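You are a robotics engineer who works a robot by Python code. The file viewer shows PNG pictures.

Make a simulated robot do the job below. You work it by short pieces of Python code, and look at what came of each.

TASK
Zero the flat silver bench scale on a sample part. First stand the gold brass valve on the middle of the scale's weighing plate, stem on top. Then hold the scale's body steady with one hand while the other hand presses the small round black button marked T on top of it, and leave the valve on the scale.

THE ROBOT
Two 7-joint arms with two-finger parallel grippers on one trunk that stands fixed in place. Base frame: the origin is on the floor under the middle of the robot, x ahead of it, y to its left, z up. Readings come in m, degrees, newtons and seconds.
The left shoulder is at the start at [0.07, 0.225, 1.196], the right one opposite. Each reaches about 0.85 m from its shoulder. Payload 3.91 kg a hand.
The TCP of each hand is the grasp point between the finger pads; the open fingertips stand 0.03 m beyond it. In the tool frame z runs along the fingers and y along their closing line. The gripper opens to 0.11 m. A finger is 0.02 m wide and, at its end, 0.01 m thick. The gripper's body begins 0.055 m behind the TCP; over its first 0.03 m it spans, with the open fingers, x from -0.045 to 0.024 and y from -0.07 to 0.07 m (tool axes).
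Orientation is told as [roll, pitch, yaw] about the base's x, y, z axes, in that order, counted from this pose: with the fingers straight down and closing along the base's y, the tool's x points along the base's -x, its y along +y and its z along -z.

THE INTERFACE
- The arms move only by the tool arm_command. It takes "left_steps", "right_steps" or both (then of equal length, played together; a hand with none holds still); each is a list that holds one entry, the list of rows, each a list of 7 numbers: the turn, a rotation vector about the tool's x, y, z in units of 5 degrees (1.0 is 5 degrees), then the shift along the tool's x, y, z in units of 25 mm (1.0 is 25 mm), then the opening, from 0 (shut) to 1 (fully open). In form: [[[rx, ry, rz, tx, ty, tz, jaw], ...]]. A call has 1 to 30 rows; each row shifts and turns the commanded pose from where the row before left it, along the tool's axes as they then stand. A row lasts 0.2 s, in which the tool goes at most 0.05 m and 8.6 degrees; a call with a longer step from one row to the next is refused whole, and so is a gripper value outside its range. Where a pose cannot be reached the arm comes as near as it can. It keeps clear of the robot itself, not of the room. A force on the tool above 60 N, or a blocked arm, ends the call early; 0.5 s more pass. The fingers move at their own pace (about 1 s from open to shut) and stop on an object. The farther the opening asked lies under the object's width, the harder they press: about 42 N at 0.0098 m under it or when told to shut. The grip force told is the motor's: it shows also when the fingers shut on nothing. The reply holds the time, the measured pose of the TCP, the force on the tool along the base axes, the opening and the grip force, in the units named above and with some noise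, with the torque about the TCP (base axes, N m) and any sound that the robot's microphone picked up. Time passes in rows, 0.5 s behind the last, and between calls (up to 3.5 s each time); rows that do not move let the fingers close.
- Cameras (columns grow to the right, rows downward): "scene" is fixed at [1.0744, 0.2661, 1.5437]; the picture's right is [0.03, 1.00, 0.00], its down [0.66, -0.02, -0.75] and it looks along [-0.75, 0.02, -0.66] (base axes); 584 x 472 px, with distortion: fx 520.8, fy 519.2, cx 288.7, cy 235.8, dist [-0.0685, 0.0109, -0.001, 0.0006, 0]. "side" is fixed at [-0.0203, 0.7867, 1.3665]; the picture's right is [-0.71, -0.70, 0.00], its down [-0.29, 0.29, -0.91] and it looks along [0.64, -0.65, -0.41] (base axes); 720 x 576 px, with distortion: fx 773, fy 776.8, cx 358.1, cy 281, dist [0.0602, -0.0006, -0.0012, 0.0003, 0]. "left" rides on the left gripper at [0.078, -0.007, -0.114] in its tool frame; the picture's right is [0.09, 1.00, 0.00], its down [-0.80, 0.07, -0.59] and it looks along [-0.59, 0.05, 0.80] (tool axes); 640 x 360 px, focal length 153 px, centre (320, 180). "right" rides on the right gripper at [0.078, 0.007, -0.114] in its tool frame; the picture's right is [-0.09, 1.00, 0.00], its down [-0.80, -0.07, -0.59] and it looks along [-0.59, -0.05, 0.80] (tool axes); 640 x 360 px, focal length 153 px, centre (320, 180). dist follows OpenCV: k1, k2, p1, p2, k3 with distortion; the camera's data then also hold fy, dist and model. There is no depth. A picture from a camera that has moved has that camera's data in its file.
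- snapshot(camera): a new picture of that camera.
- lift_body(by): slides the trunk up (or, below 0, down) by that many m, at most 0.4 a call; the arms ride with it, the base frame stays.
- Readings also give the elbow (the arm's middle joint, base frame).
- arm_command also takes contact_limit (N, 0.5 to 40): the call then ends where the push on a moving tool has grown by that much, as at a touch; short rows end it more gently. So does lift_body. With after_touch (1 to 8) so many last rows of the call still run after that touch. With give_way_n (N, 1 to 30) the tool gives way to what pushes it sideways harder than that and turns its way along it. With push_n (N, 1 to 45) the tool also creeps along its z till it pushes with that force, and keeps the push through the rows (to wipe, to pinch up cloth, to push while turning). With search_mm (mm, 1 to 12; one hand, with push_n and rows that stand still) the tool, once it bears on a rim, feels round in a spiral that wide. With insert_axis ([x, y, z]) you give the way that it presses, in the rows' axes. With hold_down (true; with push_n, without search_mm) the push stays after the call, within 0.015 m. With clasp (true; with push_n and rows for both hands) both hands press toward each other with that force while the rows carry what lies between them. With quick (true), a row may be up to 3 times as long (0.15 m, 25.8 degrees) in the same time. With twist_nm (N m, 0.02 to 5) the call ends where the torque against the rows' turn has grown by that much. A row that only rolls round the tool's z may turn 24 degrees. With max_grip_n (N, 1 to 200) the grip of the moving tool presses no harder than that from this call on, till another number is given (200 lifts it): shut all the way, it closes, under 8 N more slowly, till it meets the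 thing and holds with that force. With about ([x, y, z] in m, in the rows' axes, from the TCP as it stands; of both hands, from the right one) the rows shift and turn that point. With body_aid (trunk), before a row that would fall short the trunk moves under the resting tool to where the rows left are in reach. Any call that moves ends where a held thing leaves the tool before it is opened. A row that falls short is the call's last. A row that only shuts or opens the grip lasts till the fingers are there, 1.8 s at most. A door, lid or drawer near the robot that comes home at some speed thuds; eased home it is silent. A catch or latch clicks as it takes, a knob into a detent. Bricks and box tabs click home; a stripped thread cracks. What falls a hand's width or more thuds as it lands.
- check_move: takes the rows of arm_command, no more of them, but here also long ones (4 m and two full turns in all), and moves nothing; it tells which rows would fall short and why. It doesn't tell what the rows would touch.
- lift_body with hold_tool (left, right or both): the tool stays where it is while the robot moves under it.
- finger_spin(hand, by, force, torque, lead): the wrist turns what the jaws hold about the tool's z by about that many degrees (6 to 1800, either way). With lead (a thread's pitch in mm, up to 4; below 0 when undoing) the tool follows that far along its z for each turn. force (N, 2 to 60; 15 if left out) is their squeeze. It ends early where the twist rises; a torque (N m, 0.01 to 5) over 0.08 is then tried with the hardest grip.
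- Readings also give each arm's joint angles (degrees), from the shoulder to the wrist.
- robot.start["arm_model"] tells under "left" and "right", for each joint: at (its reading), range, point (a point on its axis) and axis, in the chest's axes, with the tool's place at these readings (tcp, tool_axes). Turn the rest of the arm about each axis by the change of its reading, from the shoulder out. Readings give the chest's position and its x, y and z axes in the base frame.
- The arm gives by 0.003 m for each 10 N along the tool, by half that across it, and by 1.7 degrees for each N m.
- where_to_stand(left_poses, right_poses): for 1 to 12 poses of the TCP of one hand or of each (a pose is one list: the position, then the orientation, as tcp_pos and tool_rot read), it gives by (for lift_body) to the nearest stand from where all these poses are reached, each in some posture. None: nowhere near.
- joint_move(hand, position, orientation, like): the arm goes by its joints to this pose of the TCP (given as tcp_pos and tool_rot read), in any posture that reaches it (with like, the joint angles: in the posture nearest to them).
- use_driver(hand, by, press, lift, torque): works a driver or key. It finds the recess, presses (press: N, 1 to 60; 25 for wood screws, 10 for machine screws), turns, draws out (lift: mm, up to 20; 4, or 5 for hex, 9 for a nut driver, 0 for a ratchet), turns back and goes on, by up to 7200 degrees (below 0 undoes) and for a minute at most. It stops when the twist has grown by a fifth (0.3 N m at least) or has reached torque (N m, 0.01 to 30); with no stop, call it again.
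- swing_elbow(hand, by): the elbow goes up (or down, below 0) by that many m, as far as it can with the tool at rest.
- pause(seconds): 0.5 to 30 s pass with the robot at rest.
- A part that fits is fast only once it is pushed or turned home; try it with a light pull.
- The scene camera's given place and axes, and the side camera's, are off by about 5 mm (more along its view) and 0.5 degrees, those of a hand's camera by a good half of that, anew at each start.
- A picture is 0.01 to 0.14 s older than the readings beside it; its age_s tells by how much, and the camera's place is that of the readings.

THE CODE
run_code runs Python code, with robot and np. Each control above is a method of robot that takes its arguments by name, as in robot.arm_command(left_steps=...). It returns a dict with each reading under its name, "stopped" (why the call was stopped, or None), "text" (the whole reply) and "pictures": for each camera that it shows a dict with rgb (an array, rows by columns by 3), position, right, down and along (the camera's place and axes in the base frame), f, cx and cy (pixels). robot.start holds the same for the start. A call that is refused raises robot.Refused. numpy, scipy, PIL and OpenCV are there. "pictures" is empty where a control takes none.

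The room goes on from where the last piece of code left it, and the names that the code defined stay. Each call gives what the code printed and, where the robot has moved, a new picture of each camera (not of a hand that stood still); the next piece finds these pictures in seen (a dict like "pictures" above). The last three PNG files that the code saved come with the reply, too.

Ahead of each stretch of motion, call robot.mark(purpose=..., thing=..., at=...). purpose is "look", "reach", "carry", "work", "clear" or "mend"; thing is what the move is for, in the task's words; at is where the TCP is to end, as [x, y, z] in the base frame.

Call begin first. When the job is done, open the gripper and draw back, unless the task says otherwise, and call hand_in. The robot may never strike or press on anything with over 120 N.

Request:
begin()

```text
The code runs in /workdir/runs/start0.
clock: 0.0
left_tcp_pos: [0.3055, 0.322, 1.1945]
left_tool_rot: [0.0, 0.1, 0.1]
left_contact_force: [0.0, 0.6, -0.2]
left_wrist_torque: [0.0, -0.02, 0.01]
left_finger_gap: 0.1099
left_finger_force: 0.1
left_joint angles: [19.5, 142.5, 12.1, 126.5, -79.8, 60.0, 128.7]
left_elbow: [0.0066, 0.4012, 1.4305]
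right_tcp_pos: [0.3756, 0.0249, 1.2122]
right_tool_rot: [0.0, 0.0, 0.1]
right_contact_force: [-0.5, -0.1, -0.6]
right_wrist_torque: [0.0, 0.02, 0.04]
right_finger_gap: 0.1101
right_finger_force: 0.0
right_joint angles: [146.9, 7.6, -102.4, 93.6, -83.7, 55.8, 172.7]
right_elbow: [0.2351, -0.2466, 1.4445]
trunk travel left (down, up): [-0.691, 0.249]
chest position: [0.003, 0.0015, 1.1956]
chest axes: [[1.0, 0.0, -0.0025], [0.0, 1.0, -0.0014], [0.0025, 0.0014, 1.0]]
at 0 s; pictures: scene, right, left, side
```

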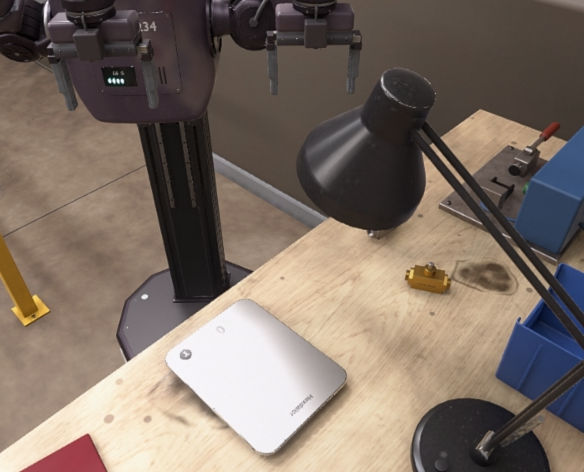

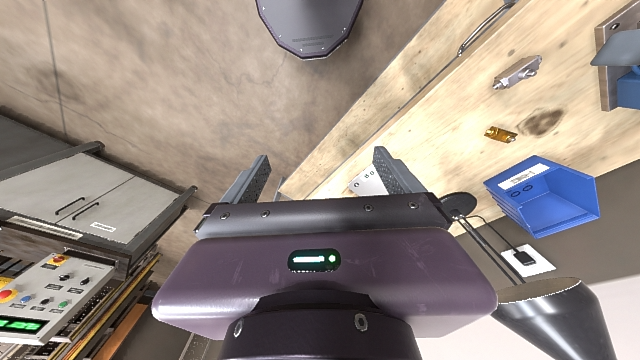

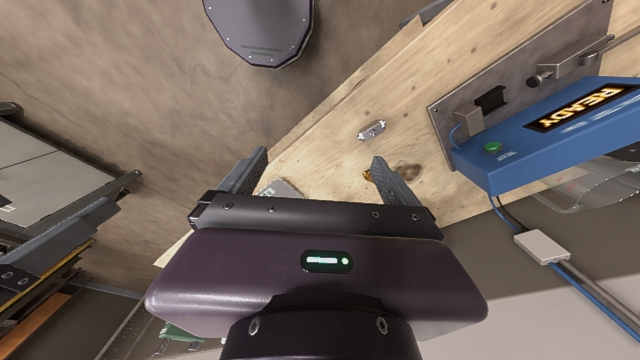

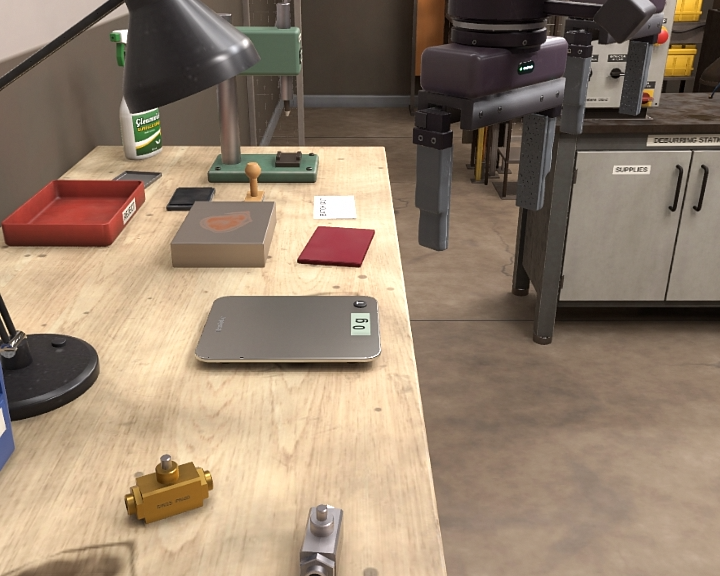

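```python
import cv2, numpy as np
from PIL import Image
S=robot.start
print(S.keys())
for k,v in S['pictures'].items():
    print(k,{a:(b if a!='rgb' else b.shape) for a,b in v.items()})
print(S['arm_model'])
def crop(img,x0,y0,x1,y1,s,name):
    im=Image.fromarray(img[y0:y1,x0:x1]).resize(((x1-x0)*s,(y1-y0)*s),Image.BICUBIC); im.save(name)
P=S['pictures']
crop(P['side']['rgb'],180,280,400,380,5,'a.png')
crop(P['scene']['rgb'],150,285,360,465,5,'b.png')
crop(P['side']['rgb'],110,440,230,540,8,'c.png')
```

```text
dict_keys(['stopped', 'text', 'clock', 'left_tcp_pos', 'left_tool_rot', 'left_contact_force', 'left_wrist_torque', 'left_finger_gap', 'left_finger_force', 'left_joint angles', 'left_elbow', 'right_tcp_pos', 'right_tool_rot', 'right_contact_force', 'right_wrist_torque', 'right_finger_gap', 'right_finger_force', 'right_joint angles', 'right_elbow', 'trunk travel left (down, up)', 'chest position', 'chest axes', 'pictures', 'arm_model'])
scene {'position': array([1.0744, 0.2661, 1.5437]), 'right': array([0.0301, 0.9995, 0.    ]), 'down': array([ 0.6603, -0.0199, -0.7507]), 'along': array([-0.7504,  0.0226, -0.6606]), 'f': 520.8, 'cx': 288.7, 'cy': 235.8, 'fy': 519.2, 'dist': array([-0.0685,  0.0109, -0.001 ,  0.0006,  0.    ]), 'model': 'radial', 'age_s': 0.077, 'rgb': (472, 584, 3)}
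right {'position': array([0.2961, 0.0328, 1.3249]), 'right': array([ 8.820e-02,  9.961e-01, -5.000e-04]), 'down': array([ 0.8008, -0.0707,  0.5947]), 'along': array([ 0.5924, -0.0529, -0.8039]), 'f': 152.6, 'cx': 320.0, 'cy': 180.0, 'age_s': 0.088, 'rgb': (360, 640, 3)}
left {'position': array([0.2259, 0.3185, 1.3075]), 'right': array([-0.089 ,  0.996 , -0.0026]), 'down': array([0.8019, 0.0733, 0.593 ]), 'along': array([ 0.5908,  0.0508, -0.8053]), 'f': 152.6, 'cx': 320.0, 'cy': 180.0, 'age_s': 0.092, 'rgb': (360, 640, 3)}
side {'position': array([-0.0203,  0.7867,  1.3665]), 'right': array([-0.71  , -0.7042,  0.    ]), 'down': array([-0.2877,  0.29  , -0.9128]), 'along': array([ 0.6428, -0.6481, -0.4085]), 'f': 773.0, 'cx': 358.1, 'cy': 281.0, 'fy': 776.8, 'dist': array([ 0.0602, -0.0006, -0.0012,  0.0003,  0.    ]), 'model': 'radial', 'age_s': 0.078, 'rgb': (576, 720, 3)}
{'left': {'at': [19.47, 142.5, 12.13, 126.54, -79.8, 60.03, 128.74], 'range': [[-66.0, 170.0], [-23.0, 147.0], [-147.0, 147.0], [2.0, 144.0], [-84.0, 84.0], [-115.0, 115.0], [-172.0, 172.0]], 'point': [[0.067, 0.1533, 0.0006], [0.067, 0.2233, 0.0007], [0.043, 0.278, 0.068], [0.0046, 0.4022, 0.2341], [0.257, 0.2686, 0.2272], [0.2979, 0.3193, 0.19], [0.2981, 0.3194, 0.135]], 'axis': [[0.0, -1.0, -0.0014], [0.942, -0.0005, 0.3357], [0.2663, -0.6076, -0.7482], [0.3977, 0.7764, -0.489], [-0.3087, -0.3886, -0.8681], [-0.78, 0.6258, -0.0028], [-0.0045, -0.0011, 1.0]], 'slides': [False, False, False, False, False, False, False], 'tcp': [0.2987, 0.3195, 0.0], 'tool_axes': [[-1.0, 0.0, -0.0045], [0.0, 1.0, 0.0011], [0.0045, 0.0011, -1.0]]}, 'right': {'at': [146.94, 7.65, -102.36, 93.6, -83.69, 55.84, 172.75], 'range': [[-66.0, 170.0], [-23.0, 147.0], [-147.0, 147.0], [2.0, 144.0], [-84.0, 84.0], [-115.0, 115.0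], [-172.0, 172.0]], 'point': [[0.067, -0.1567, 0.0001], [0.067, -0.2267, 0.0], [0.1154, -0.2388, 0.0749], [0.2335, -0.2476, 0.2495], [0.3062, 0.0287, 0.2495], [0.3679, 0.021, 0.2076], [0.3682, 0.0211, 0.1526]], 'axis': [[0.0, -1.0, -0.0014], [0.8395, 0.0008, -0.5434], [0.5386, -0.1343, 0.8318], [-0.8045, 0.2114, 0.555], [0.5533, -0.0731, 0.8298], [0.1263, 0.992, 0.0032], [0.0045, 0.0027, -1.0]], 'slides': [False, False, False, False, False, False, False], 'tcp': [0.3688, 0.0215, 0.0176], 'tool_axes': [[-1.0, 0.0, -0.0045], [0.0, 1.0, 0.0027], [0.0045, 0.0027, -1.0]]}}
at 0 s; pictures: a.png, b.png, c.png
```

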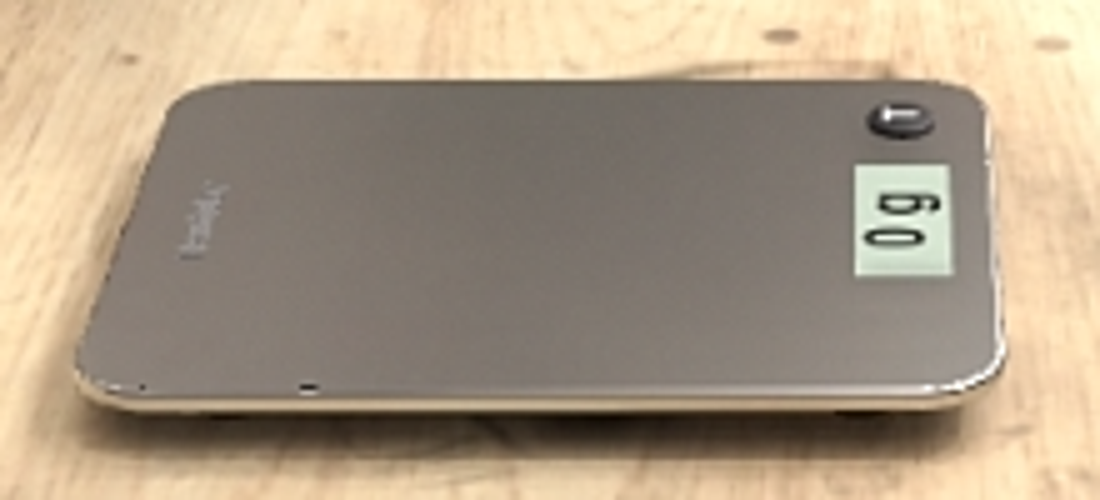

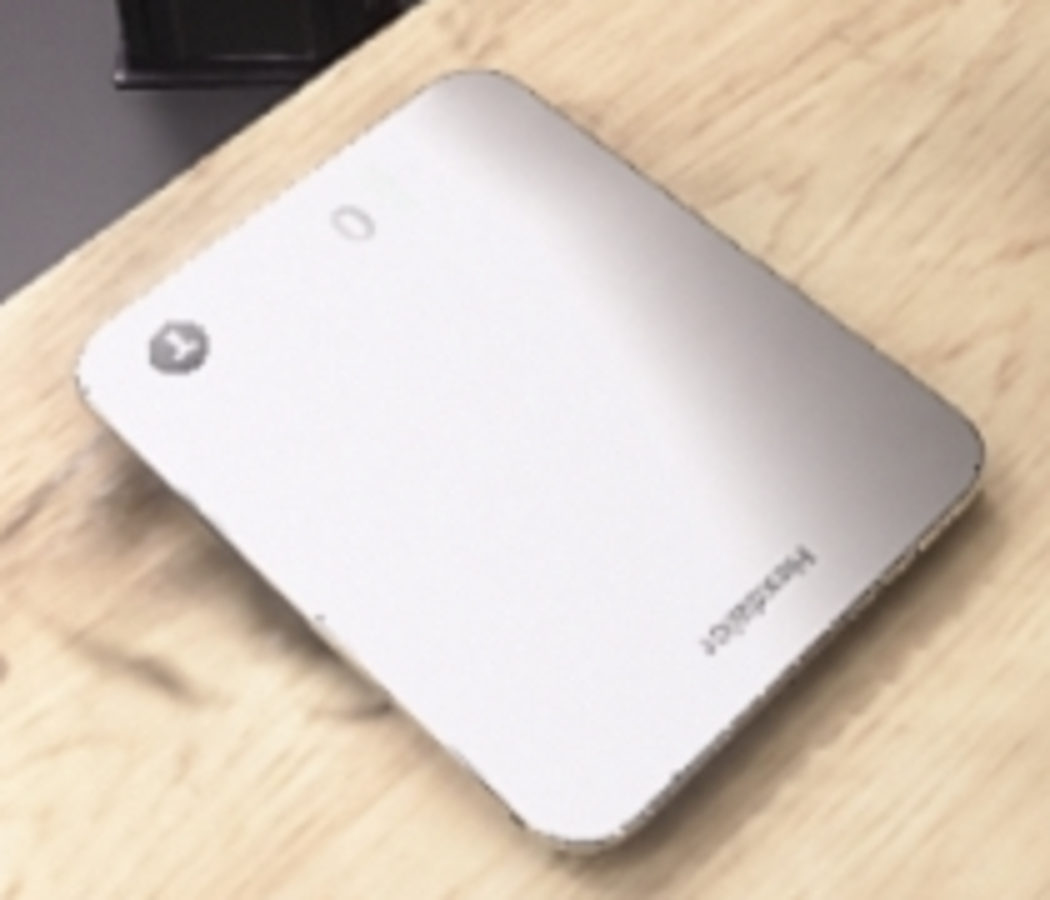

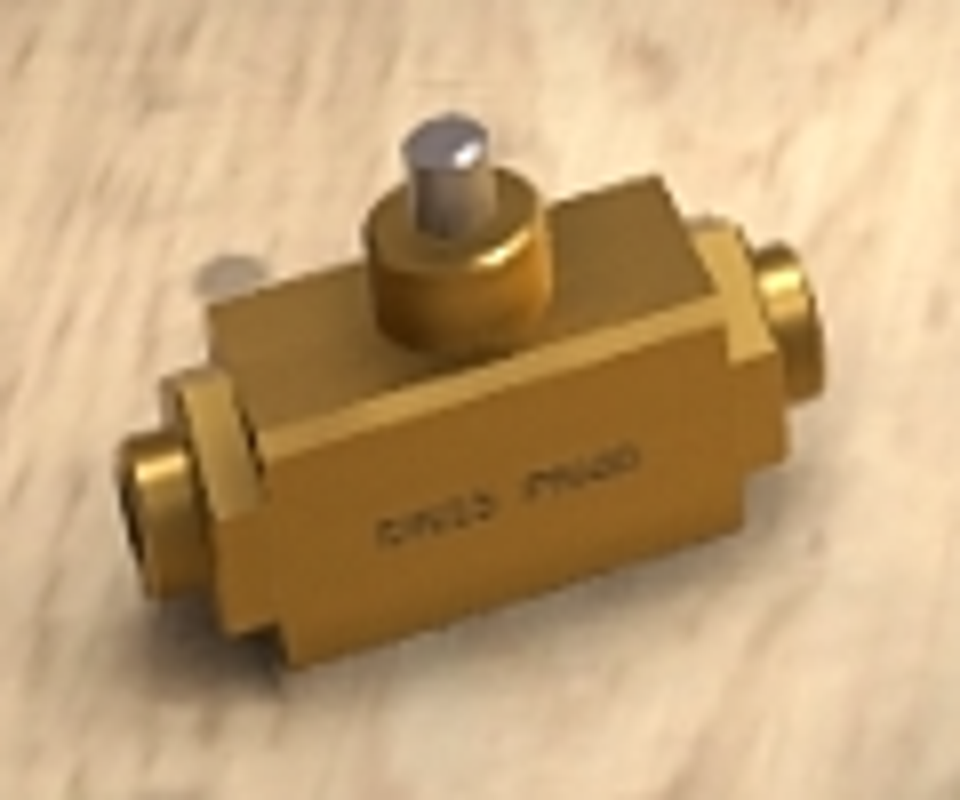

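```python
def K(c): return np.array([[c['f'],0,c['cx']],[0,c.get('fy',c['f']),c['cy']],[0,0,1.]])
def Rm(c): return np.array([c['right'],c['down'],c['along']])
def ray(c,u,v):
    p=cv2.undistortPoints(np.array([[[u,v]]],float),K(c),np.array(c.get('dist',np.zeros(5)),float))[0,0]
    d=Rm(c).T@np.array([p[0],p[1],1]); return np.array(c['position']),d/np.linalg.norm(d)
def proj(c,X):
    X=np.atleast_2d(np.array(X,float)); Xc=(Rm(c)@(X-c['position']).T).T
    p,_=cv2.projectPoints(Xc,np.zeros(3),np.zeros(3),K(c),np.array(c.get('dist',np.zeros(5)),float)); return p[:,0]
def tri(obs):
    A=np.zeros((3,3));b=np.zeros(3)
    rs=[ray(*o) for o in obs]
    for o,d in rs:
        M=np.eye(3)-np.outer(d,d);A+=M;b+=M@o
    X=np.linalg.solve(A,b)
    return X,[float(np.linalg.norm(np.cross(X-o,d))) for o,d in rs]
def onz(c,u,v,z):
    o,d=ray(c,u,v); return o+d*(z-o[2])/d[2]
np.set_printoptions(precision=4,suppress=True)
def avg(cam,n=8):
    ps=[robot.snapshot(camera=cam)['pictures'][cam] for _ in range(n)]
    c=dict(ps[0]); c['rgb']=np.mean([p['rgb'].astype(float) for p in ps],0).round().astype(np.uint8); return c
crop(P['scene']['rgb'],395,250,465,305,14,'a.png')
crop(P['right']['rgb'],470,40,580,160,8,'b.png')
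crop(P['left']['rgb'],240,100,430,220,6,'c.png')
sc,sd=P['scene'],P['side']
print('button',tri([(sc,150+179/5-.5,285+346/5-.5),(sd,180+901/5-.5,280+116/5-.5)]))
print('zero',tri([(sc,150+353/5-.5,285+223/5-.5),(sd,180+895/5-.5,280+238/5-.5)]))
print('logo',tri([(sc,150+757/5-.5,285+600/5-.5),(sd,180+202/5-.5,280+220/5-.5)]))
```

```text
button (array([0.6249, 0.1318, 0.9245]), [0.0011200829327553717, 0.0011200829327553832])
zero (array([0.58  , 0.179 , 0.9226]), [0.0014596544210430994, 0.0014596544210428587])
logo (array([0.7097, 0.2945, 0.9225]), [0.0014059409602732197, 0.001405940960273329])
at 0 s; pictures: a.png, b.png, c.png
```

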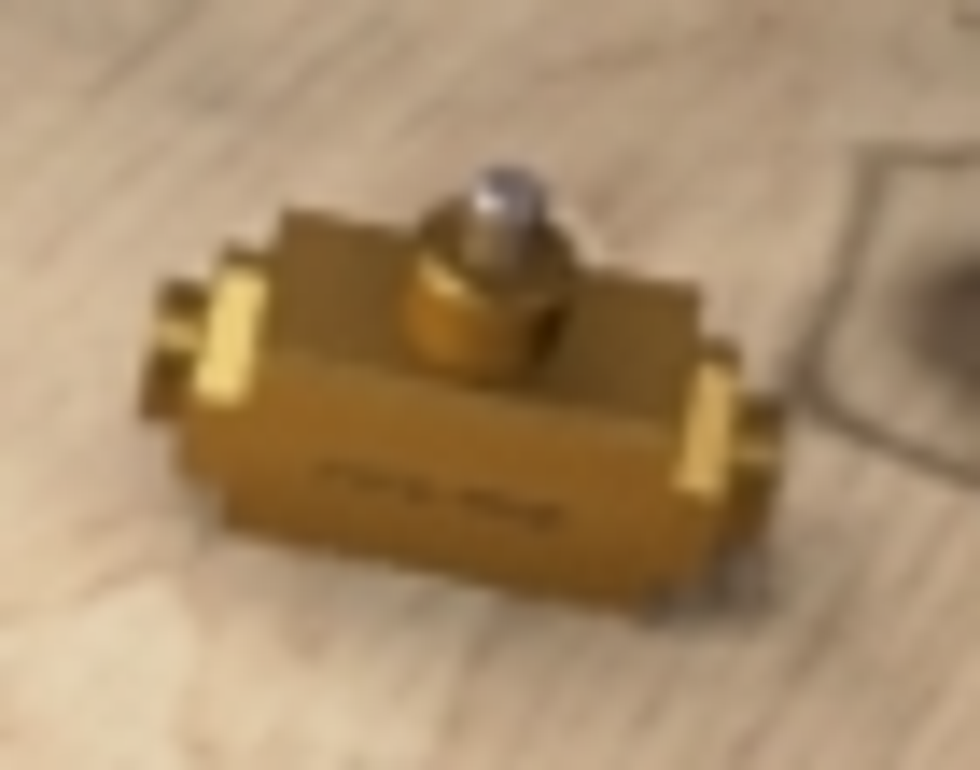

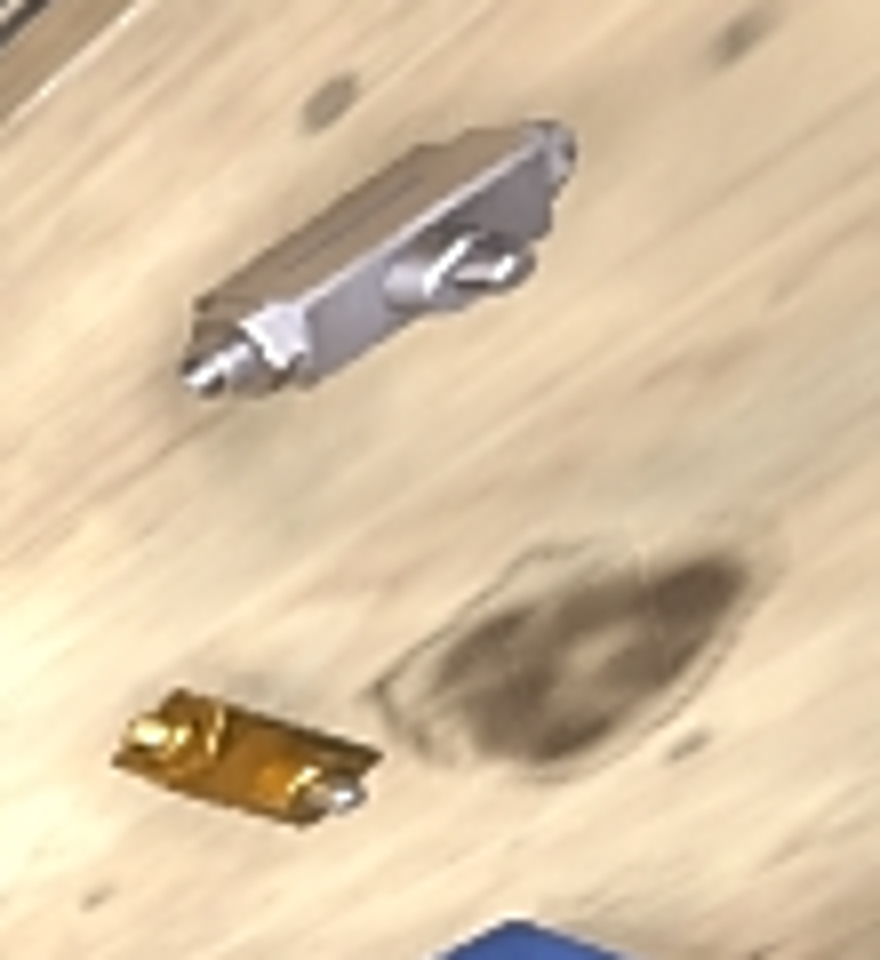

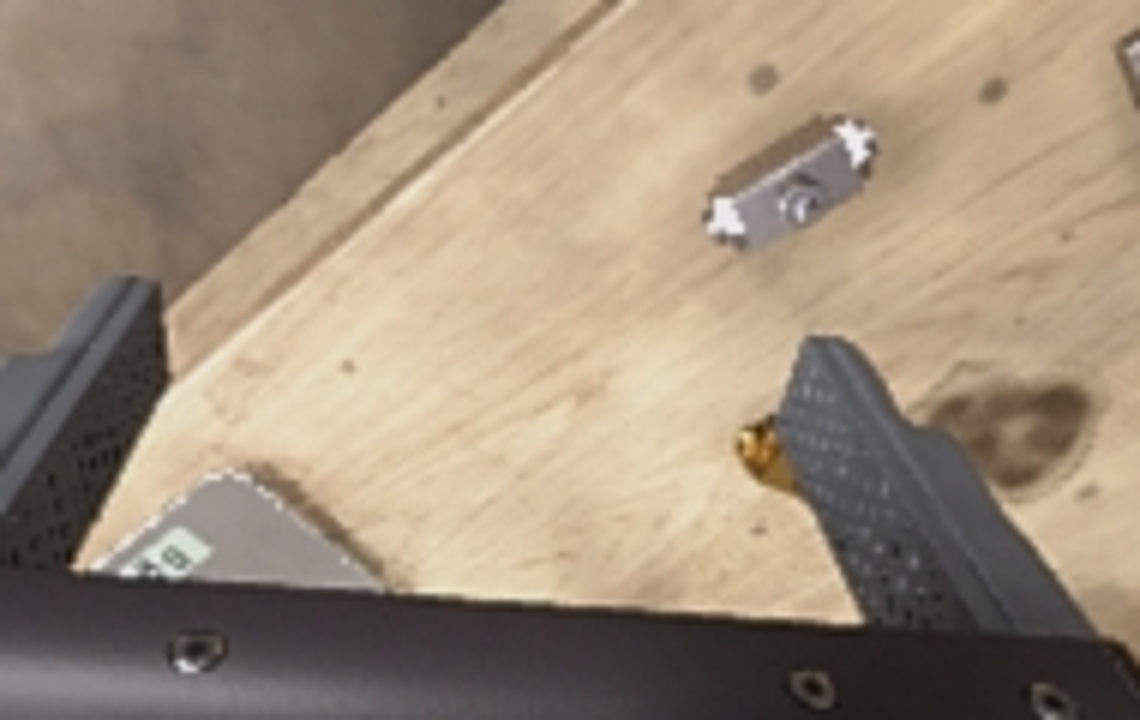

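```python
rc,lc=P['right'],P['left']
def a_(x,y): return (sc,395+x/14-.5,250+y/14-.5)
def s_(x,y): return (sd,110+x/8-.5,440+y/8-.5)
def r_(x,y): return (rc,470+x/8-.5,40+y/8-.5)
def l_(x,y): return (lc,240+x/6-.5,100+y/6-.5)
print('stem',tri([a_(508,195),s_(446,142)]),tri([a_(508,195),s_(446,142),r_(348,797)]))
# top corners
for nm,(p,q) in dict(A=(a_(285,210),s_(715,295)),B=(a_(700,285),s_(255,432)),C=(a_(680,425),s_(207,308)),D=(a_(255,345),s_(660,175))).items():
    print(nm,tri([p,q]))
for z in (0.90,0.905,0.91):
    print(z,[onz(*s_(*p),z) for p in [(295,668),(742,528)]],[onz(*a_(*p),z) for p in [(225,522),(640,612)]])
print('knot',tri([(sd,371,572),r_(330,102),l_(764,78)]))
print('silver stem',tri([(sd,322,508),r_(512,266),l_(803,208)]))
print('knot2',tri([(sd,378,409),l_(349,366)]), proj(sc,onz(sd,378,409,0.905)))
# scale outline
def b_(x,y): return (sc,150+x/5-.5,285+y/5-.5)
for p in [(425,85),(95,335),(95,412),(530,828),(625,825),(975,485),(965,420),(520,82)]:
    X=onz(*b_(*p),0.9225); print(p,X,(proj(sd,X)[0]+.5-[180,280])*5)
Image.fromarray(sc['rgb']).resize((584*2,472*2),Image.BICUBIC).save('a.png')
Image.fromarray(sd['rgb']).resize((720*2,576*2),Image.BICUBIC).save('b.png')
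Image.fromarray(rc['rgb']).resize((640*2,360*2),Image.BICUBIC).save('c.png')
```

```text
stem (array([0.4825, 0.5141, 0.9566]), [0.00044705050220472594, 0.0004470505022047651]) (array([0.4848, 0.5117, 0.9539]), [0.004113078991129889, 0.0014822526944703437, 0.0046151127644970735])
A (array([0.4635, 0.4951, 0.9362]), [0.00023217910667900748, 0.00023217910667901304])
B (array([0.4784, 0.5417, 0.9368]), [0.0004751045041737179, 0.0004751045041738227])
C (array([0.5006, 0.5341, 0.9363]), [0.0007418900631920932, 0.0007418900631921427])
D (array([0.4856, 0.4871, 0.936 ]), [0.0003885866885879514, 0.00038858668858802184])
0.9 [array([0.4842, 0.5385, 0.9   ]), array([0.4682, 0.492 , 0.9   ])] [array([0.4802, 0.49  , 0.9   ]), array([0.4966, 0.5368, 0.9   ])]
0.905 [array([0.4788, 0.5411, 0.905 ]), array([0.463 , 0.4952, 0.905 ])] [array([0.4848, 0.4882, 0.905 ]), array([0.5011, 0.5347, 0.905 ])]
0.91 [array([0.4734, 0.5438, 0.91  ]), array([0.4578, 0.4983, 0.91  ])] [array([0.4895, 0.4865, 0.91  ]), array([0.5056, 0.5326, 0.91  ])]
knot (array([0.3064, 0.4422, 0.8993]), [0.0005174985318944093, 0.0003839551800228169, 0.0007200877018210119])
silver stem (array([0.3434, 0.4578, 0.95  ]), [0.0022082394192675108, 0.0010228596839818407, 0.0025969072098863035])
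knot2 (array([0.4594, 0.2708, 0.9003]), [0.001551466029795568, 0.0015514660297955747]) [[283.5135 277.5226]]
(425, 85) [0.5239 0.1969 0.9225] [1015.4929  337.8252]
(95, 335) [0.6182 0.1055 0.9225] [991.7429  97.8531]
(95, 412) [0.6448 0.1091 0.9225] [911.0869  72.0897]
(530, 828) [0.7709 0.234  0.9225] [255.8376  71.8134]
(625, 825) [0.7708 0.2575 0.9225] [184.33    98.6743]
(975, 485) [0.6754 0.3549 0.9225] [ 83.079  349.8223]
(965, 420) [0.6541 0.3544 0.9225] [138.2083 380.8168]
(520, 82) [0.5235 0.2269 0.9225] [928.017  383.5421]
at 0 s; pictures: a.png, b.png, c.png
```

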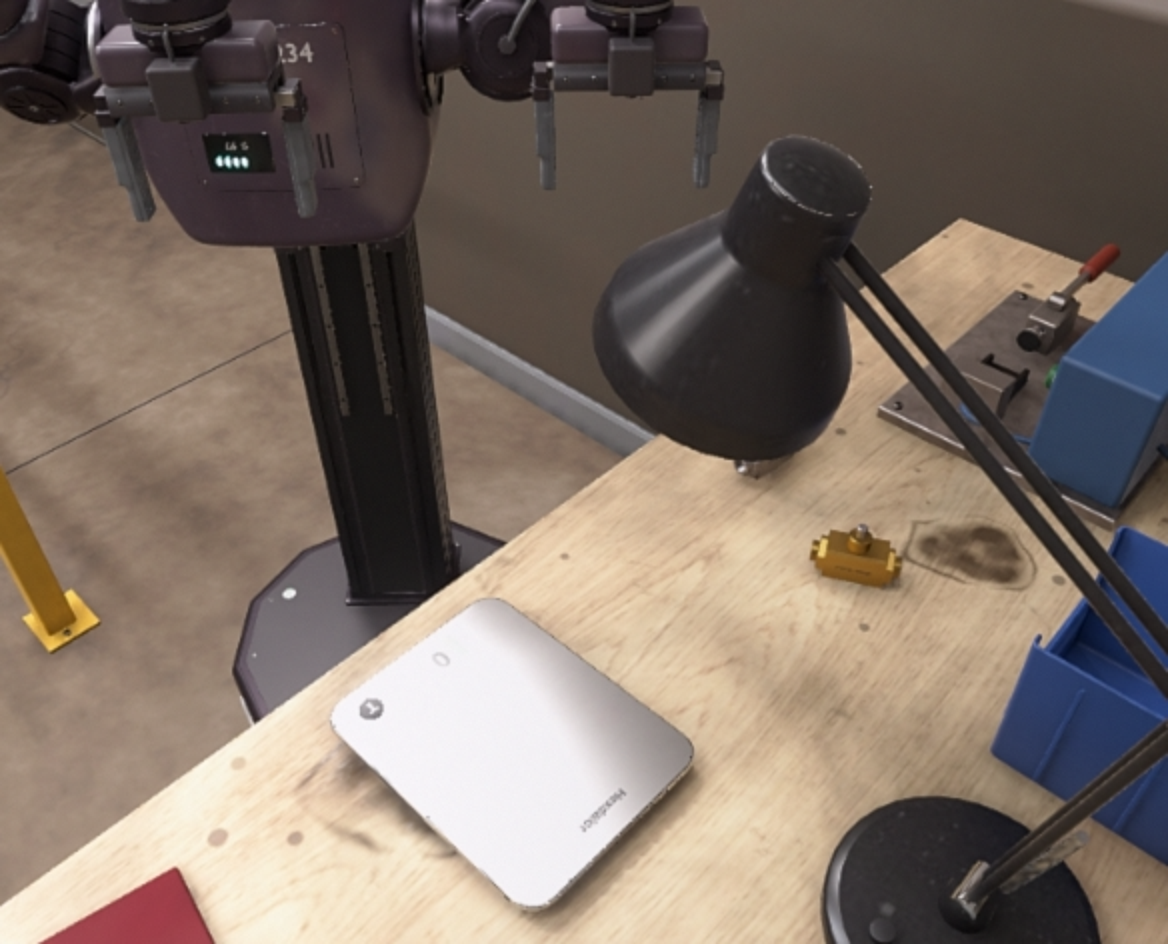

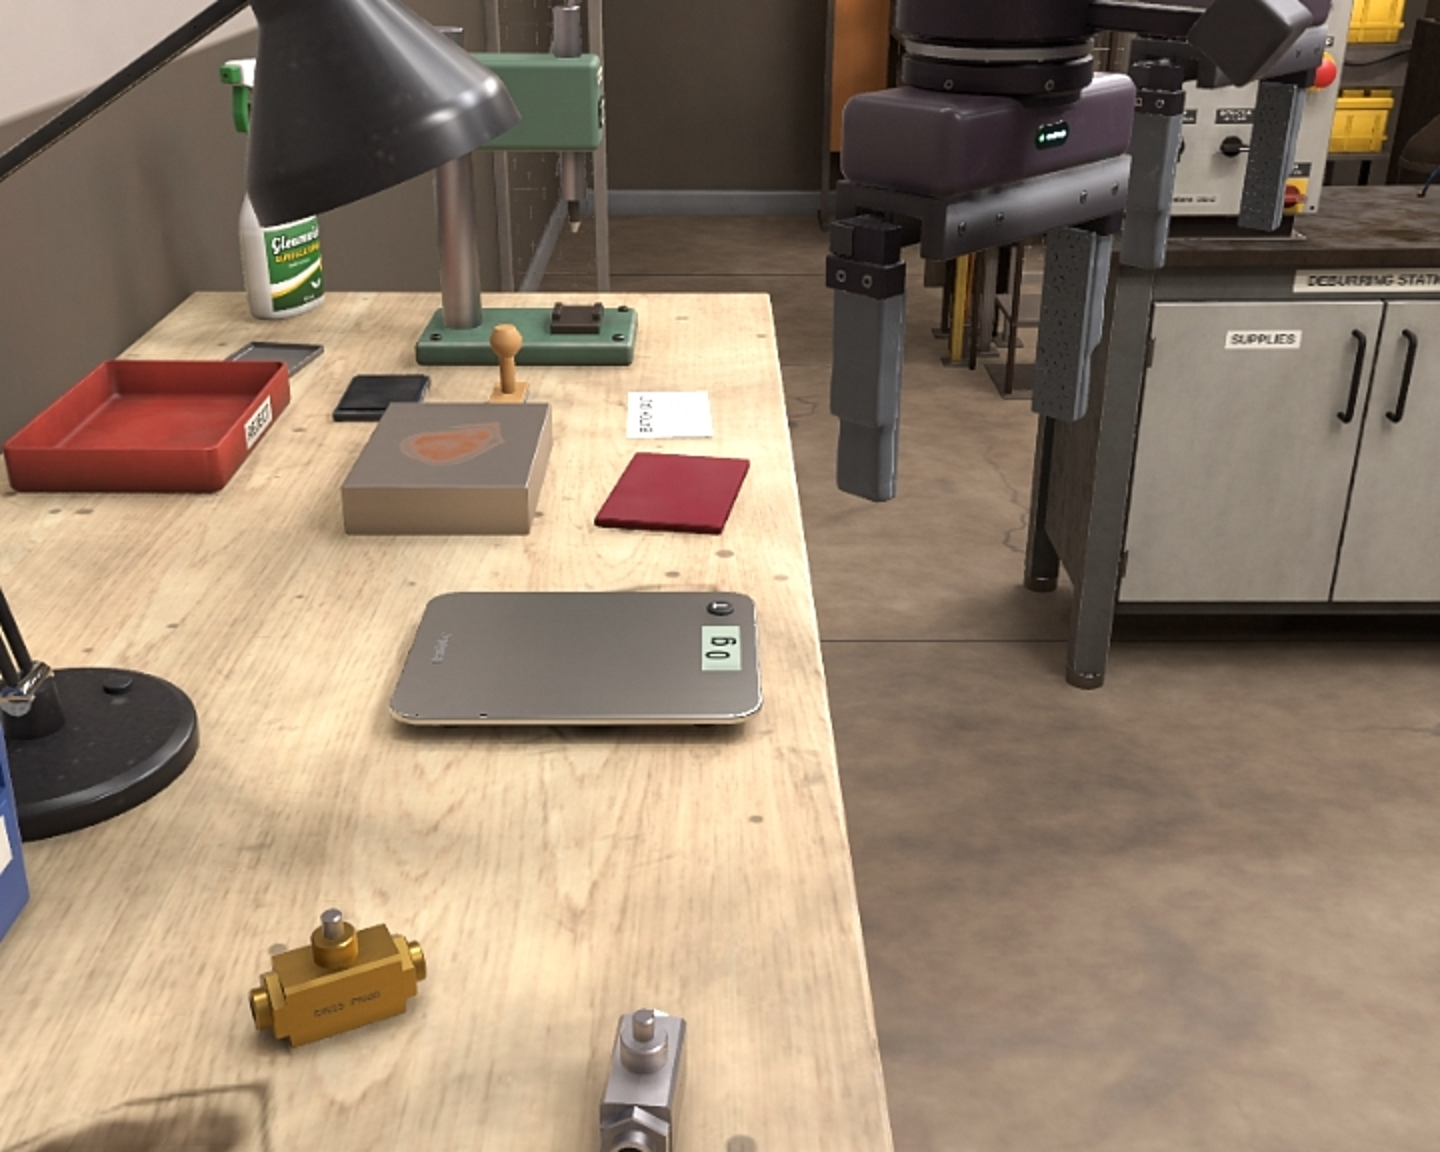

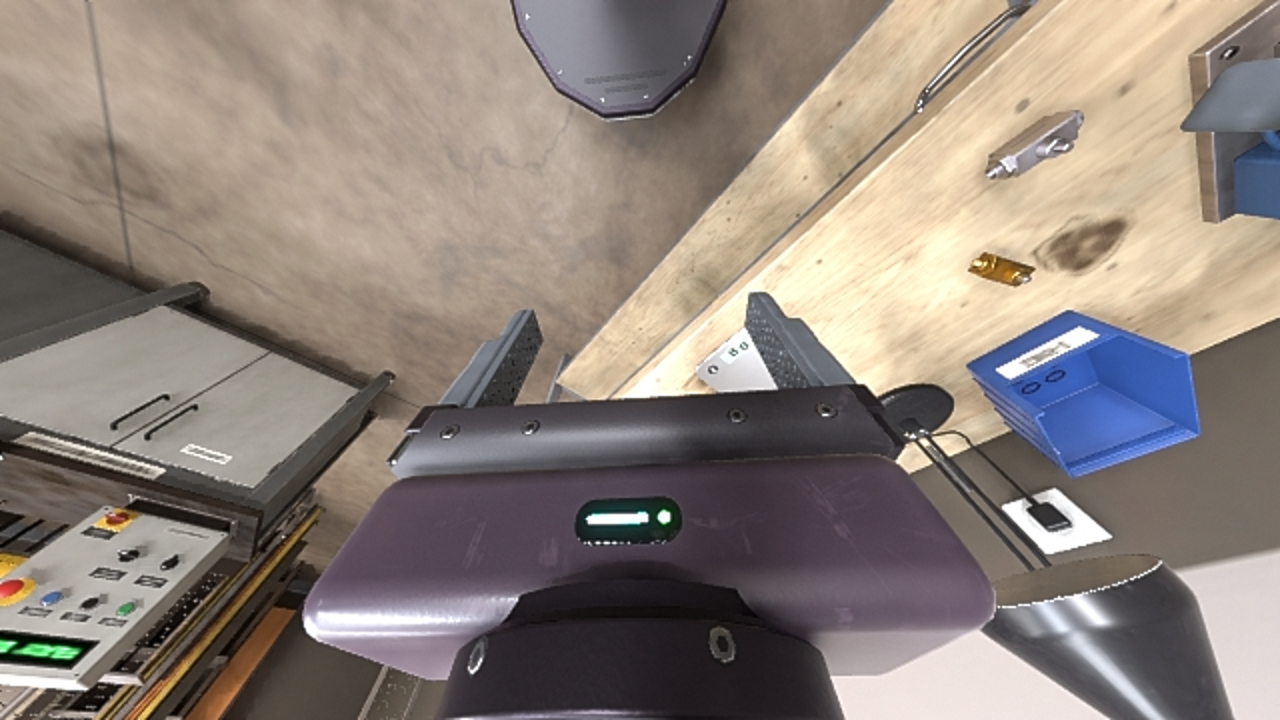

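```python
from scipy.optimize import least_squares
from scipy.spatial.transform import Rotation as Rot, Slerp
obs=[(sd,p) for p in [(262,227),(300,217),(380,190),(450,160),(500,135),(520,118)]]+[(sc,p) for p in [(594,330),(605,375),(640,415),(690,448),(740,460),(790,452),(830,420),(850,370)]]+[(rc,p) for p in [(1000,607),(1050,601),(1100,590),(1150,572),(1162,560),(1140,554),(1080,560),(1020,573)]]
def circ(x,n=720):
    nrm=np.array([x[3],x[4],1.]);nrm/=np.linalg.norm(nrm);u=np.cross(nrm,[1,0,0]);u/=np.linalg.norm(u);v=np.cross(nrm,u)
    t=np.linspace(0,2*np.pi,n);return x[:3]+x[5]*(np.outer(np.cos(t),u)+np.outer(np.sin(t),v))
def res(x):
    C=circ(x);r=[]
    for c,p in obs:
        r.append(np.min(np.linalg.norm(proj(c,C)-np.array(p)/2,axis=1)))
    return r
f=least_squares(res,[0.68,0.38,1.2,0.2,0.2,0.07],diff_step=1e-3);print(f.x,np.round(f.fun,1))
lampx=f.x
nrm=np.array([f.x[3],f.x[4],1]);nrm/=np.linalg.norm(nrm)
for h in (0.05,0.08,0.1,0.12,0.14,0.16): print(h,f.x[:3]+h*nrm,proj(sc,f.x[:3]+h*nrm)*2)
# rectified top views
def topview(c,z,x0,x1,y0,y1,ppm):
    xs=np.arange(x1,x0,-1/ppm);ys=np.arange(y1,y0,-1/ppm)
    X,Y=np.meshgrid(xs,ys,indexing='ij');Pp=np.stack([X.ravel(),Y.ravel(),np.full(X.size,z)],1)
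    uv=proj(c,Pp).astype(np.float32).reshape(*X.shape,2)
    return cv2.remap(c['rgb'],uv[...,0],uv[...,1],cv2.INTER_CUBIC)
t1=topview(sc,0.9225,0.49,0.81,0.07,0.39,2500);t2=topview(sd,0.9225,0.49,0.81,0.07,0.39,2500)
Image.fromarray(np.hstack([t1,t2])).save('a.png')
t1=topview(sc,0.9,0.1,1.0,-0.1,0.9,800);t2=topview(sd,0.9,0.1,1.0,-0.1,0.9,800)
Image.fromarray(np.hstack([t1,t2])).save('b.png')
sdA=avg('side',10)
im=sdA['rgb'][335:380,185:395].astype(float)/255
Image.fromarray((im**0.55*255).astype(np.uint8)).resize((210*8,45*8),Image.BICUBIC).save('c.png')
```

```text
[0.6249 0.3558 1.2298 0.2829 0.2204 0.0682] [0.3 0.7 0.3 1.2 2.4 2.7 1.  0.7 0.9 0.2 0.2 1.3 2.  3.8 1.  0.  1.6 4.7
 1.8 1.5 2.  1.4]
0.05 [0.6382 0.3662 1.2769] [[755.7522 288.0307]]
0.08 [0.6462 0.3724 1.3051] [[778.4662 244.5205]]
0.1 [0.6515 0.3766 1.3239] [[794.8563 213.0954]]
0.12 [0.6568 0.3807 1.3428] [[812.354  179.5201]]
0.14 [0.6622 0.3849 1.3616] [[831.0658 143.5852]]
0.16 [0.6675 0.389  1.3804] [[851.1108 105.0557]]
at 0 s; pictures: a.png, b.png, c.png
```

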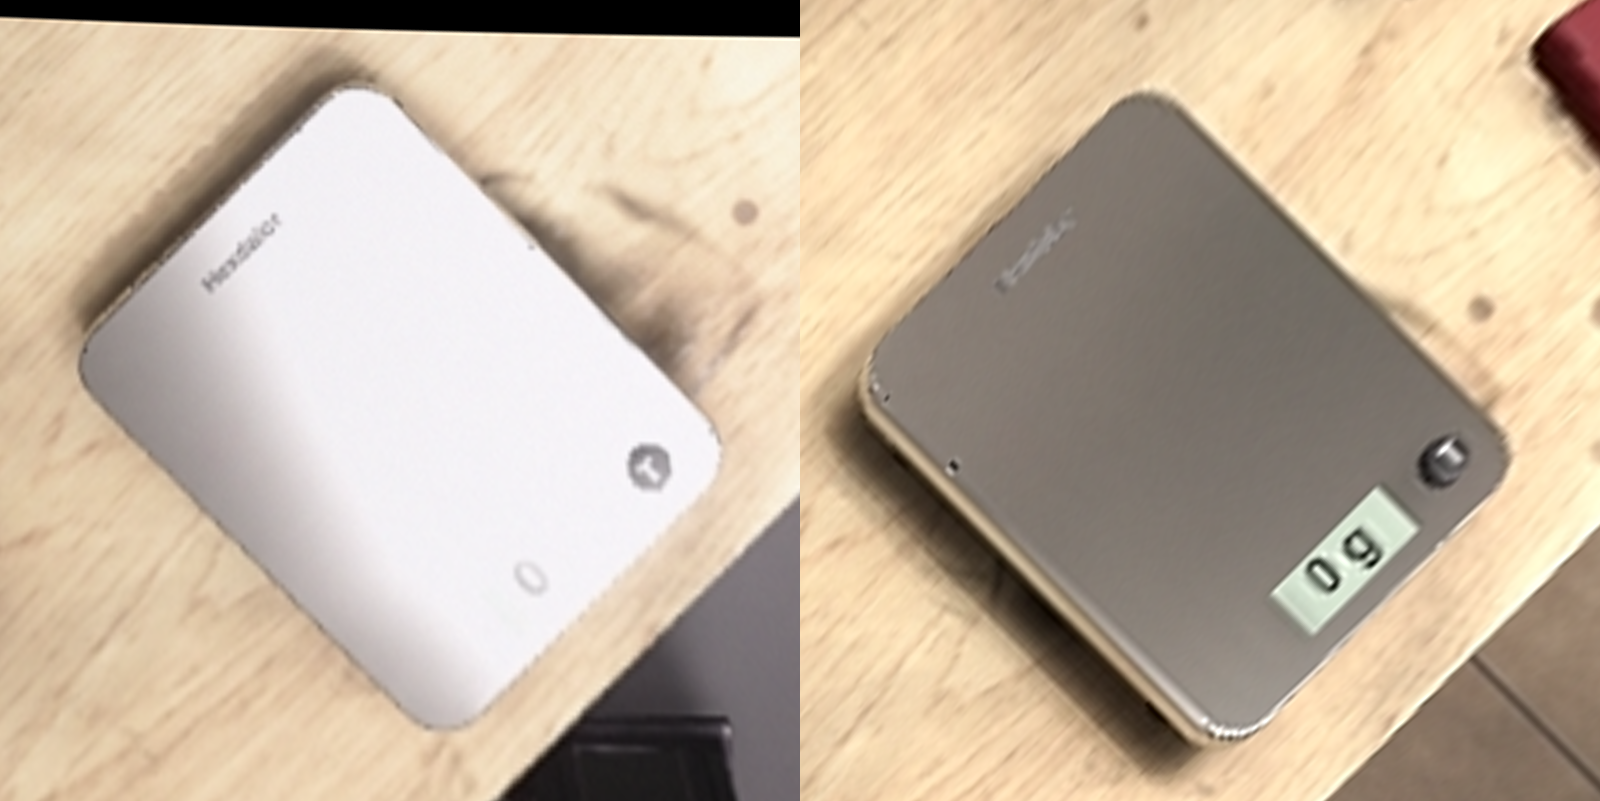

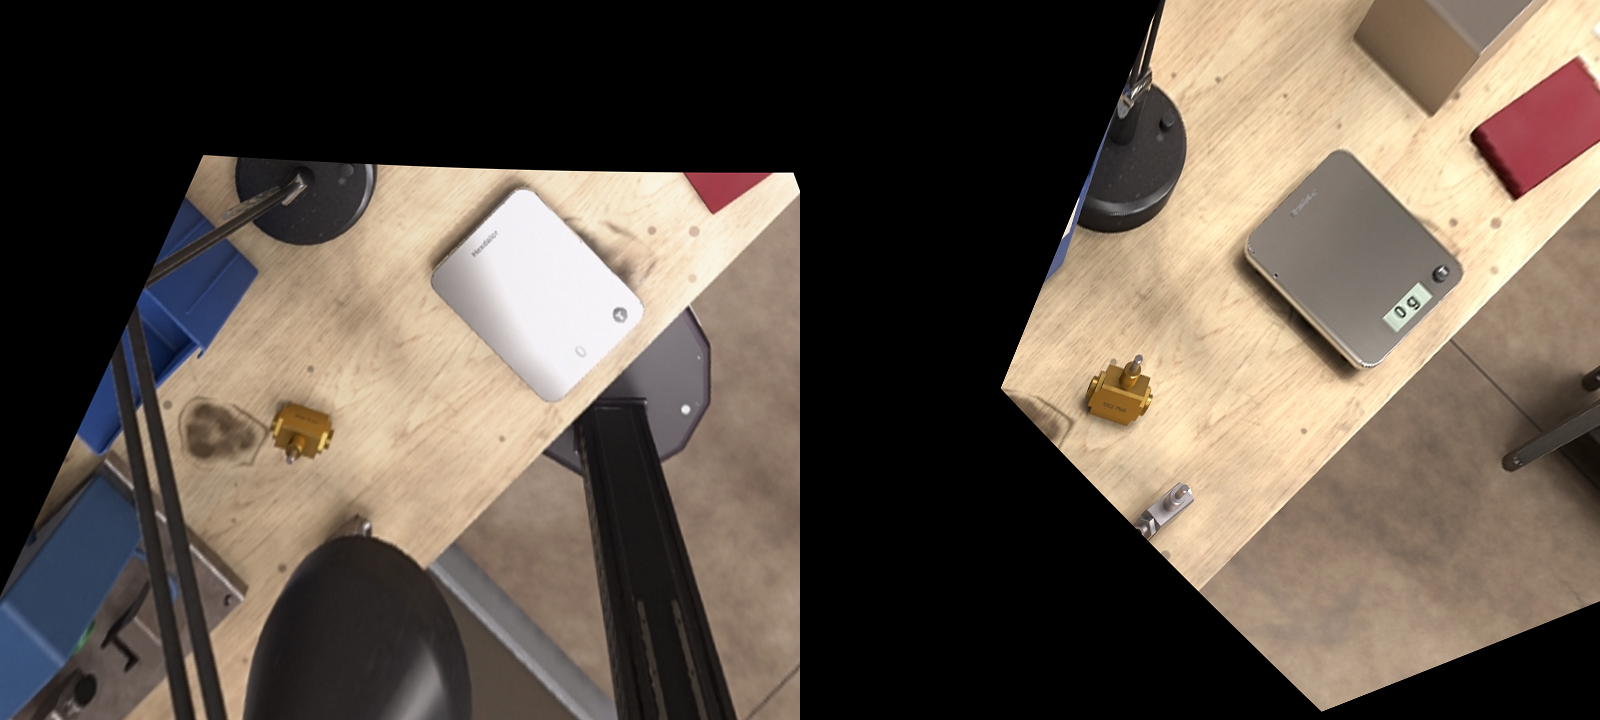

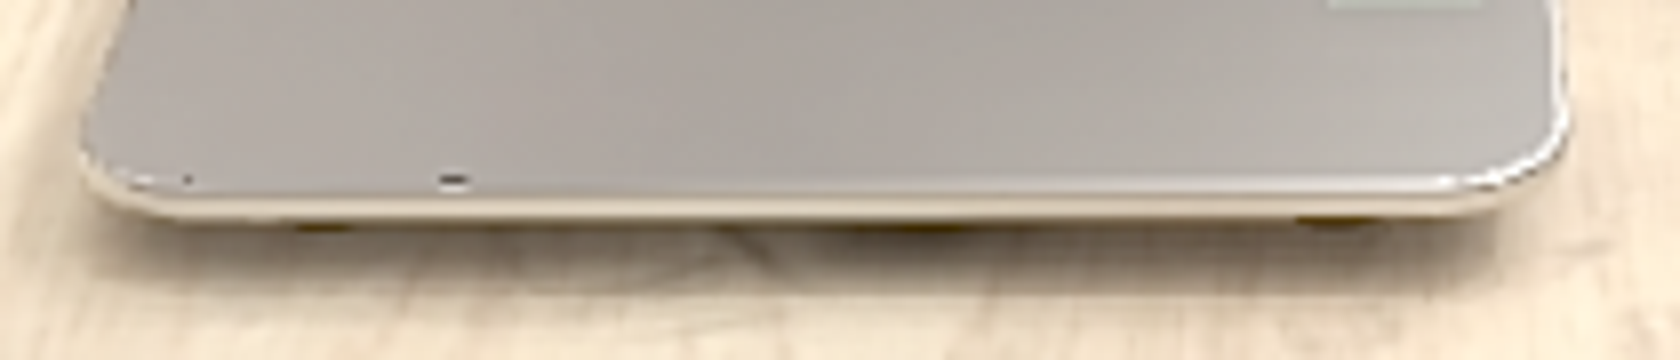

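```python
R0=np.diag([-1.,1,-1])
def RR(rpy): return Rot.from_euler('xyz',rpy,degrees=True).as_matrix()@R0
def rpy(R): return Rot.from_matrix(R@R0).as_euler('xyz',degrees=True)
def pose(r,h): return np.array(r[h+'_tcp_pos'],float),RR(r[h+'_tool_rot'])
def rows_from(p,R,path):
    out=[]
    for q,Q,j in path:
        out.append([*map(float,Rot.from_matrix(R.T@Q).as_rotvec(degrees=True)/5),*map(float,R.T@(q-p)/0.025),float(j)]);p,R=q,Q
    return out
def ease(n):
    t=np.arange(1,n+1)/n; return 0.5-0.5*np.cos(np.pi*t)
def bez(pts,s):
    pts=[np.array(p,float) for p in pts]
    while len(pts)>1: pts=[a+(b-a)*s for a,b in zip(pts[:-1],pts[1:])]
    return pts[0]
def curve(pts,e0,e1,j0,j1,n,ra=0,rb=1):
    e0=np.array(e0,float);e1=np.array(e1,float);out=[]
    for s in ease(n):
        w=np.clip((s-ra)/(rb-ra),0,1)
        out.append((bez(pts,s),RR(e0+(e1-e0)*w),j0+(j1-j0)*s))
    return out
AM=S['arm_model']
def fk(h,q,chest=None):
    m=AM[h];Rc=np.array(S['chest axes']).T;pc=np.array(S['chest position'] if chest is None else chest)
    R=np.eye(3);t=np.zeros(3);pts=[]
    for i in range(7):
        p=np.array(m['point'][i]);a=np.array(m['axis'][i]);a/=np.linalg.norm(a)
        pts.append(R@p+t)
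        Ri=Rot.from_rotvec(a*np.radians(q[i]-m['at'][i])).as_matrix()
        t=t+R@(p-Ri@p);R=R@Ri
    pts.append(R@np.array(m['tcp'])+t)
    return np.array([Rc@p+pc for p in pts]),Rc@R@np.array(m['tool_axes']).T
def ik(h,p,R,q0,chest=None,w=0.0003):
    rg=np.array(AM[h]['range'])
    def f(q):
        pts,Q=fk(h,q,chest)
        return np.r_[(pts[-1]-p)*10,Rot.from_matrix(Q.T@R).as_rotvec()*3,w*(q-q0)]
    s=least_squares(f,np.clip(q0,rg[:,0]+.1,rg[:,1]-.1),bounds=(rg[:,0],rg[:,1]));return s.x,np.linalg.norm(s.fun[:6])
LP=np.vstack([circ(np.r_[lampx[:3]+h*nrm,lampx[3:5],r],40) for h,r in [(0,.07),(.02,.062),(.04,.048),(.07,.03),(.12,.028)]])
def lampd(pts):
    o=[]
    for a,b in [(3,4),(4,5),(5,7)]:
        L=pts[a]+np.linspace(0,1,15)[:,None]*(pts[b]-pts[a]);o.append(np.min(np.linalg.norm(L[:,None]-LP[None],axis=2)))
    return np.array(o)
pL,RL=pose(S,'left')
eg=[0,-25,72.3];Rg=RR(eg)
V=np.array([0.484,0.513]);pg=np.r_[V-0.009*np.array([np.cos(np.radians(72.3)),np.sin(np.radians(72.3))]),0.938]
pre=pg-0.075*Rg[:,2]
path=curve([pL,pre-0.08*Rg[:,2],pre],S['left_tool_rot'],eg,1,0.65,15)
rows=rows_from(pL,RL,path)
r=robot.check_move(left_steps=[rows]);print(r)
pp=np.array([0.64,0.229,0.955])
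full=path+curve([pre,pg],eg,eg,.65,.65,3)+curve([pg,pg+[0,0,.08],pp+[0,0,.07],pp],eg,[0,-25,0],0,0,12)
print(robot.check_move(left_steps=[rows_from(pL,RL,full)])['text'])
q=np.array(S['left_joint angles'])
for p,R,j in full:
    q,e=ik('left',p,R,q);pts,_=fk('left',q);print(p,q.round(0),round(e,3),pts[3].round(2),lampd(pts).round(3))
```

```text
{'stopped': None, 'text': 'left hand would fall short: row 11, 12, 13, 14 (row 11: joint 5, 7 at its end (1 is at the shoulder); short by 0.017 m and 7.0 degrees; another posture of the arm reaches the last pose; with body_aid the robot looks for a place from which the rows are in reach)', 'left hand would fall short': 'row 11, 12, 13, 14 (row 11: joint 5, 7 at its end (1 is at the shoulder); short by 0.017 m and 7.0 degrees; another posture of the arm reaches the last pose; with body_aid the robot looks for a place from which the rows are in reach)', 'pictures': {}}
left hand would fall short: row 11, 12, 13, 14, 15, 16, 17, 18, 19, 20, 21 (row 11: joint 5, 7 at its end (1 is at the shoulder); short by 0.017 m and 7.0 degrees; another posture of the arm reaches the last pose; with body_aid the robot looks for a place from which the rows are in reach)
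[0.3089 0.3246 1.192 ] [ 18. 142.  12. 126. -79.  59. 129.] 0.0 [0.01 0.4  1.43] [0.344 0.284 0.251]
[0.3187 0.3322 1.1846] [ 17. 141.  11. 125. -78.  56. 132.] 0.0 [0.02 0.41 1.43] [0.333 0.273 0.241]
[0.3339 0.3441 1.1727] [ 15. 139.   9. 124. -77.  52. 135.] 0.0 [0.03 0.42 1.42] [0.317 0.258 0.227]
[0.3531 0.3593 1.1573] [ 12. 137.   7. 122. -75.  47. 140.] 0.0 [0.04 0.43 1.42] [0.296 0.239 0.21 ]
[0.3743 0.3765 1.1392] [  9. 135.   6. 120. -72.  41. 146.] 0.0 [0.06 0.44 1.41] [0.273 0.218 0.194]
[0.3958 0.3945 1.1195] [  5. 133.   5. 118. -70.  35. 152.] 0.0 [0.07 0.44 1.4 ] [0.249 0.198 0.179]
[0.4159 0.4119 1.0993] [  1. 132.   4. 116. -68.  29. 158.] 0.0 [0.09 0.45 1.4 ] [0.225 0.179 0.167]
[0.4332 0.4278 1.0796] [ -4. 131.   5. 113. -66.  23. 165.] 0.0 [0.11 0.45 1.39] [0.203 0.163 0.157]
[0.4471 0.4415 1.0613] [-10. 129.   7. 111. -66.  17. 172.] 0.0 [0.12 0.46 1.38] [0.182 0.151 0.149]
[0.4574 0.4526 1.0449] [-27. 113.  32. 106. -84.   2. 172.] 0.041 [0.14 0.5  1.3 ] [0.16  0.142 0.142]
[0.4642 0.4612 1.0312] [-34. 112.  36. 101. -84.  -1. 172.] 0.232 [0.15 0.5  1.29] [0.147 0.137 0.138]
[0.4683 0.4673 1.0202] [-40. 110.  41.  97. -84.  -4. 172.] 0.394 [0.16 0.5  1.28] [0.139 0.134 0.138]
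[0.4705 0.4713 1.0123] [-45. 109.  46.  95. -84.  -7. 172.] 0.518 [0.16 0.5  1.27] [0.135 0.132 0.14 ]
[0.4714 0.4735 1.0076] [-49. 109.  49.  93. -84.  -9. 172.] 0.595 [0.16 0.5  1.26] [0.134 0.132 0.142]
[0.4716 0.4742 1.006 ] [-50. 109.  50.  93. -84.  -9. 172.] 0.621 [0.16 0.5  1.26] [0.133 0.132 0.143]
[0.474  0.4818 0.989 ] [-61. 107.  60.  92. -84. -13. 172.] 0.553 [0.16 0.51 1.24] [0.134 0.134 0.152]
[0.4789 0.4969 0.955 ] [-66. 107.  62.  90. -82. -15. 172.] 0.441 [0.17 0.51 1.23] [0.137 0.137 0.166]
[0.4813 0.5044 0.938 ] [-66. 107.  59.  90. -79. -15. 172.] 0.406 [0.17 0.51 1.23] [0.143 0.143 0.178]
[0.4814 0.5042 0.942 ] [-66. 107.  60.  91. -79. -16. 172.] 0.359 [0.17 0.51 1.23] [0.141 0.141 0.175]
[0.4833 0.5009 0.9531] [-66. 107.  62.  93. -81. -17. 172.] 0.24 [0.17 0.51 1.23] [0.135 0.135 0.167]
[0.4905 0.4884 0.9684] [-66. 108.  64.  95. -83. -17. 172.] 0.094 [0.17 0.5  1.23] [0.125 0.125 0.153]
[0.5061 0.4614 0.9842] [-65. 111.  65.  98. -84. -16. 171.] 0.0 [0.19 0.5  1.24] [0.111 0.111 0.134]
[0.5305 0.419  0.9967] [-65. 116.  67.  98. -82. -14. 167.] 0.0 [0.21 0.49 1.25] [0.097 0.096 0.114]
[0.5606 0.3667 1.0027] [-66. 123.  67.  96. -79. -11. 163.] 0.0 [0.24 0.47 1.26] [0.087 0.085 0.102]
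[0.5908 0.3144 1.0013] [-66. 131.  65.  93. -74.  -8. 159.] 0.0 [0.27 0.44 1.27] [0.088 0.086 0.103]
[0.6152 0.272  0.9931] [-66. 138.  62.  89. -67.  -5. 154.] 0.0 [0.29 0.41 1.28] [0.096 0.095 0.113]
[0.6308 0.245  0.9808] [-66. 142.  58.  87. -61.  -2. 149.] 0.0 [0.3  0.39 1.29] [0.104 0.104 0.126]
[0.638  0.2325 0.968 ] [-66. 144.  55.  86. -56.   0. 145.] 0.0 [0.31 0.39 1.29] [0.108 0.109 0.136]
[0.6399 0.2292 0.9585] [-66. 145.  53.  86. -52.   2. 142.] 0.0 [0.31 0.38 1.29] [0.11  0.111 0.143]
[0.64  0.229 0.955] [-66. 145.  52.  86. -51.   2. 141.] 0.0 [0.31 0.39 1.29] [0.111 0.112 0.145]
at 0 s; pictures: scene, side
```

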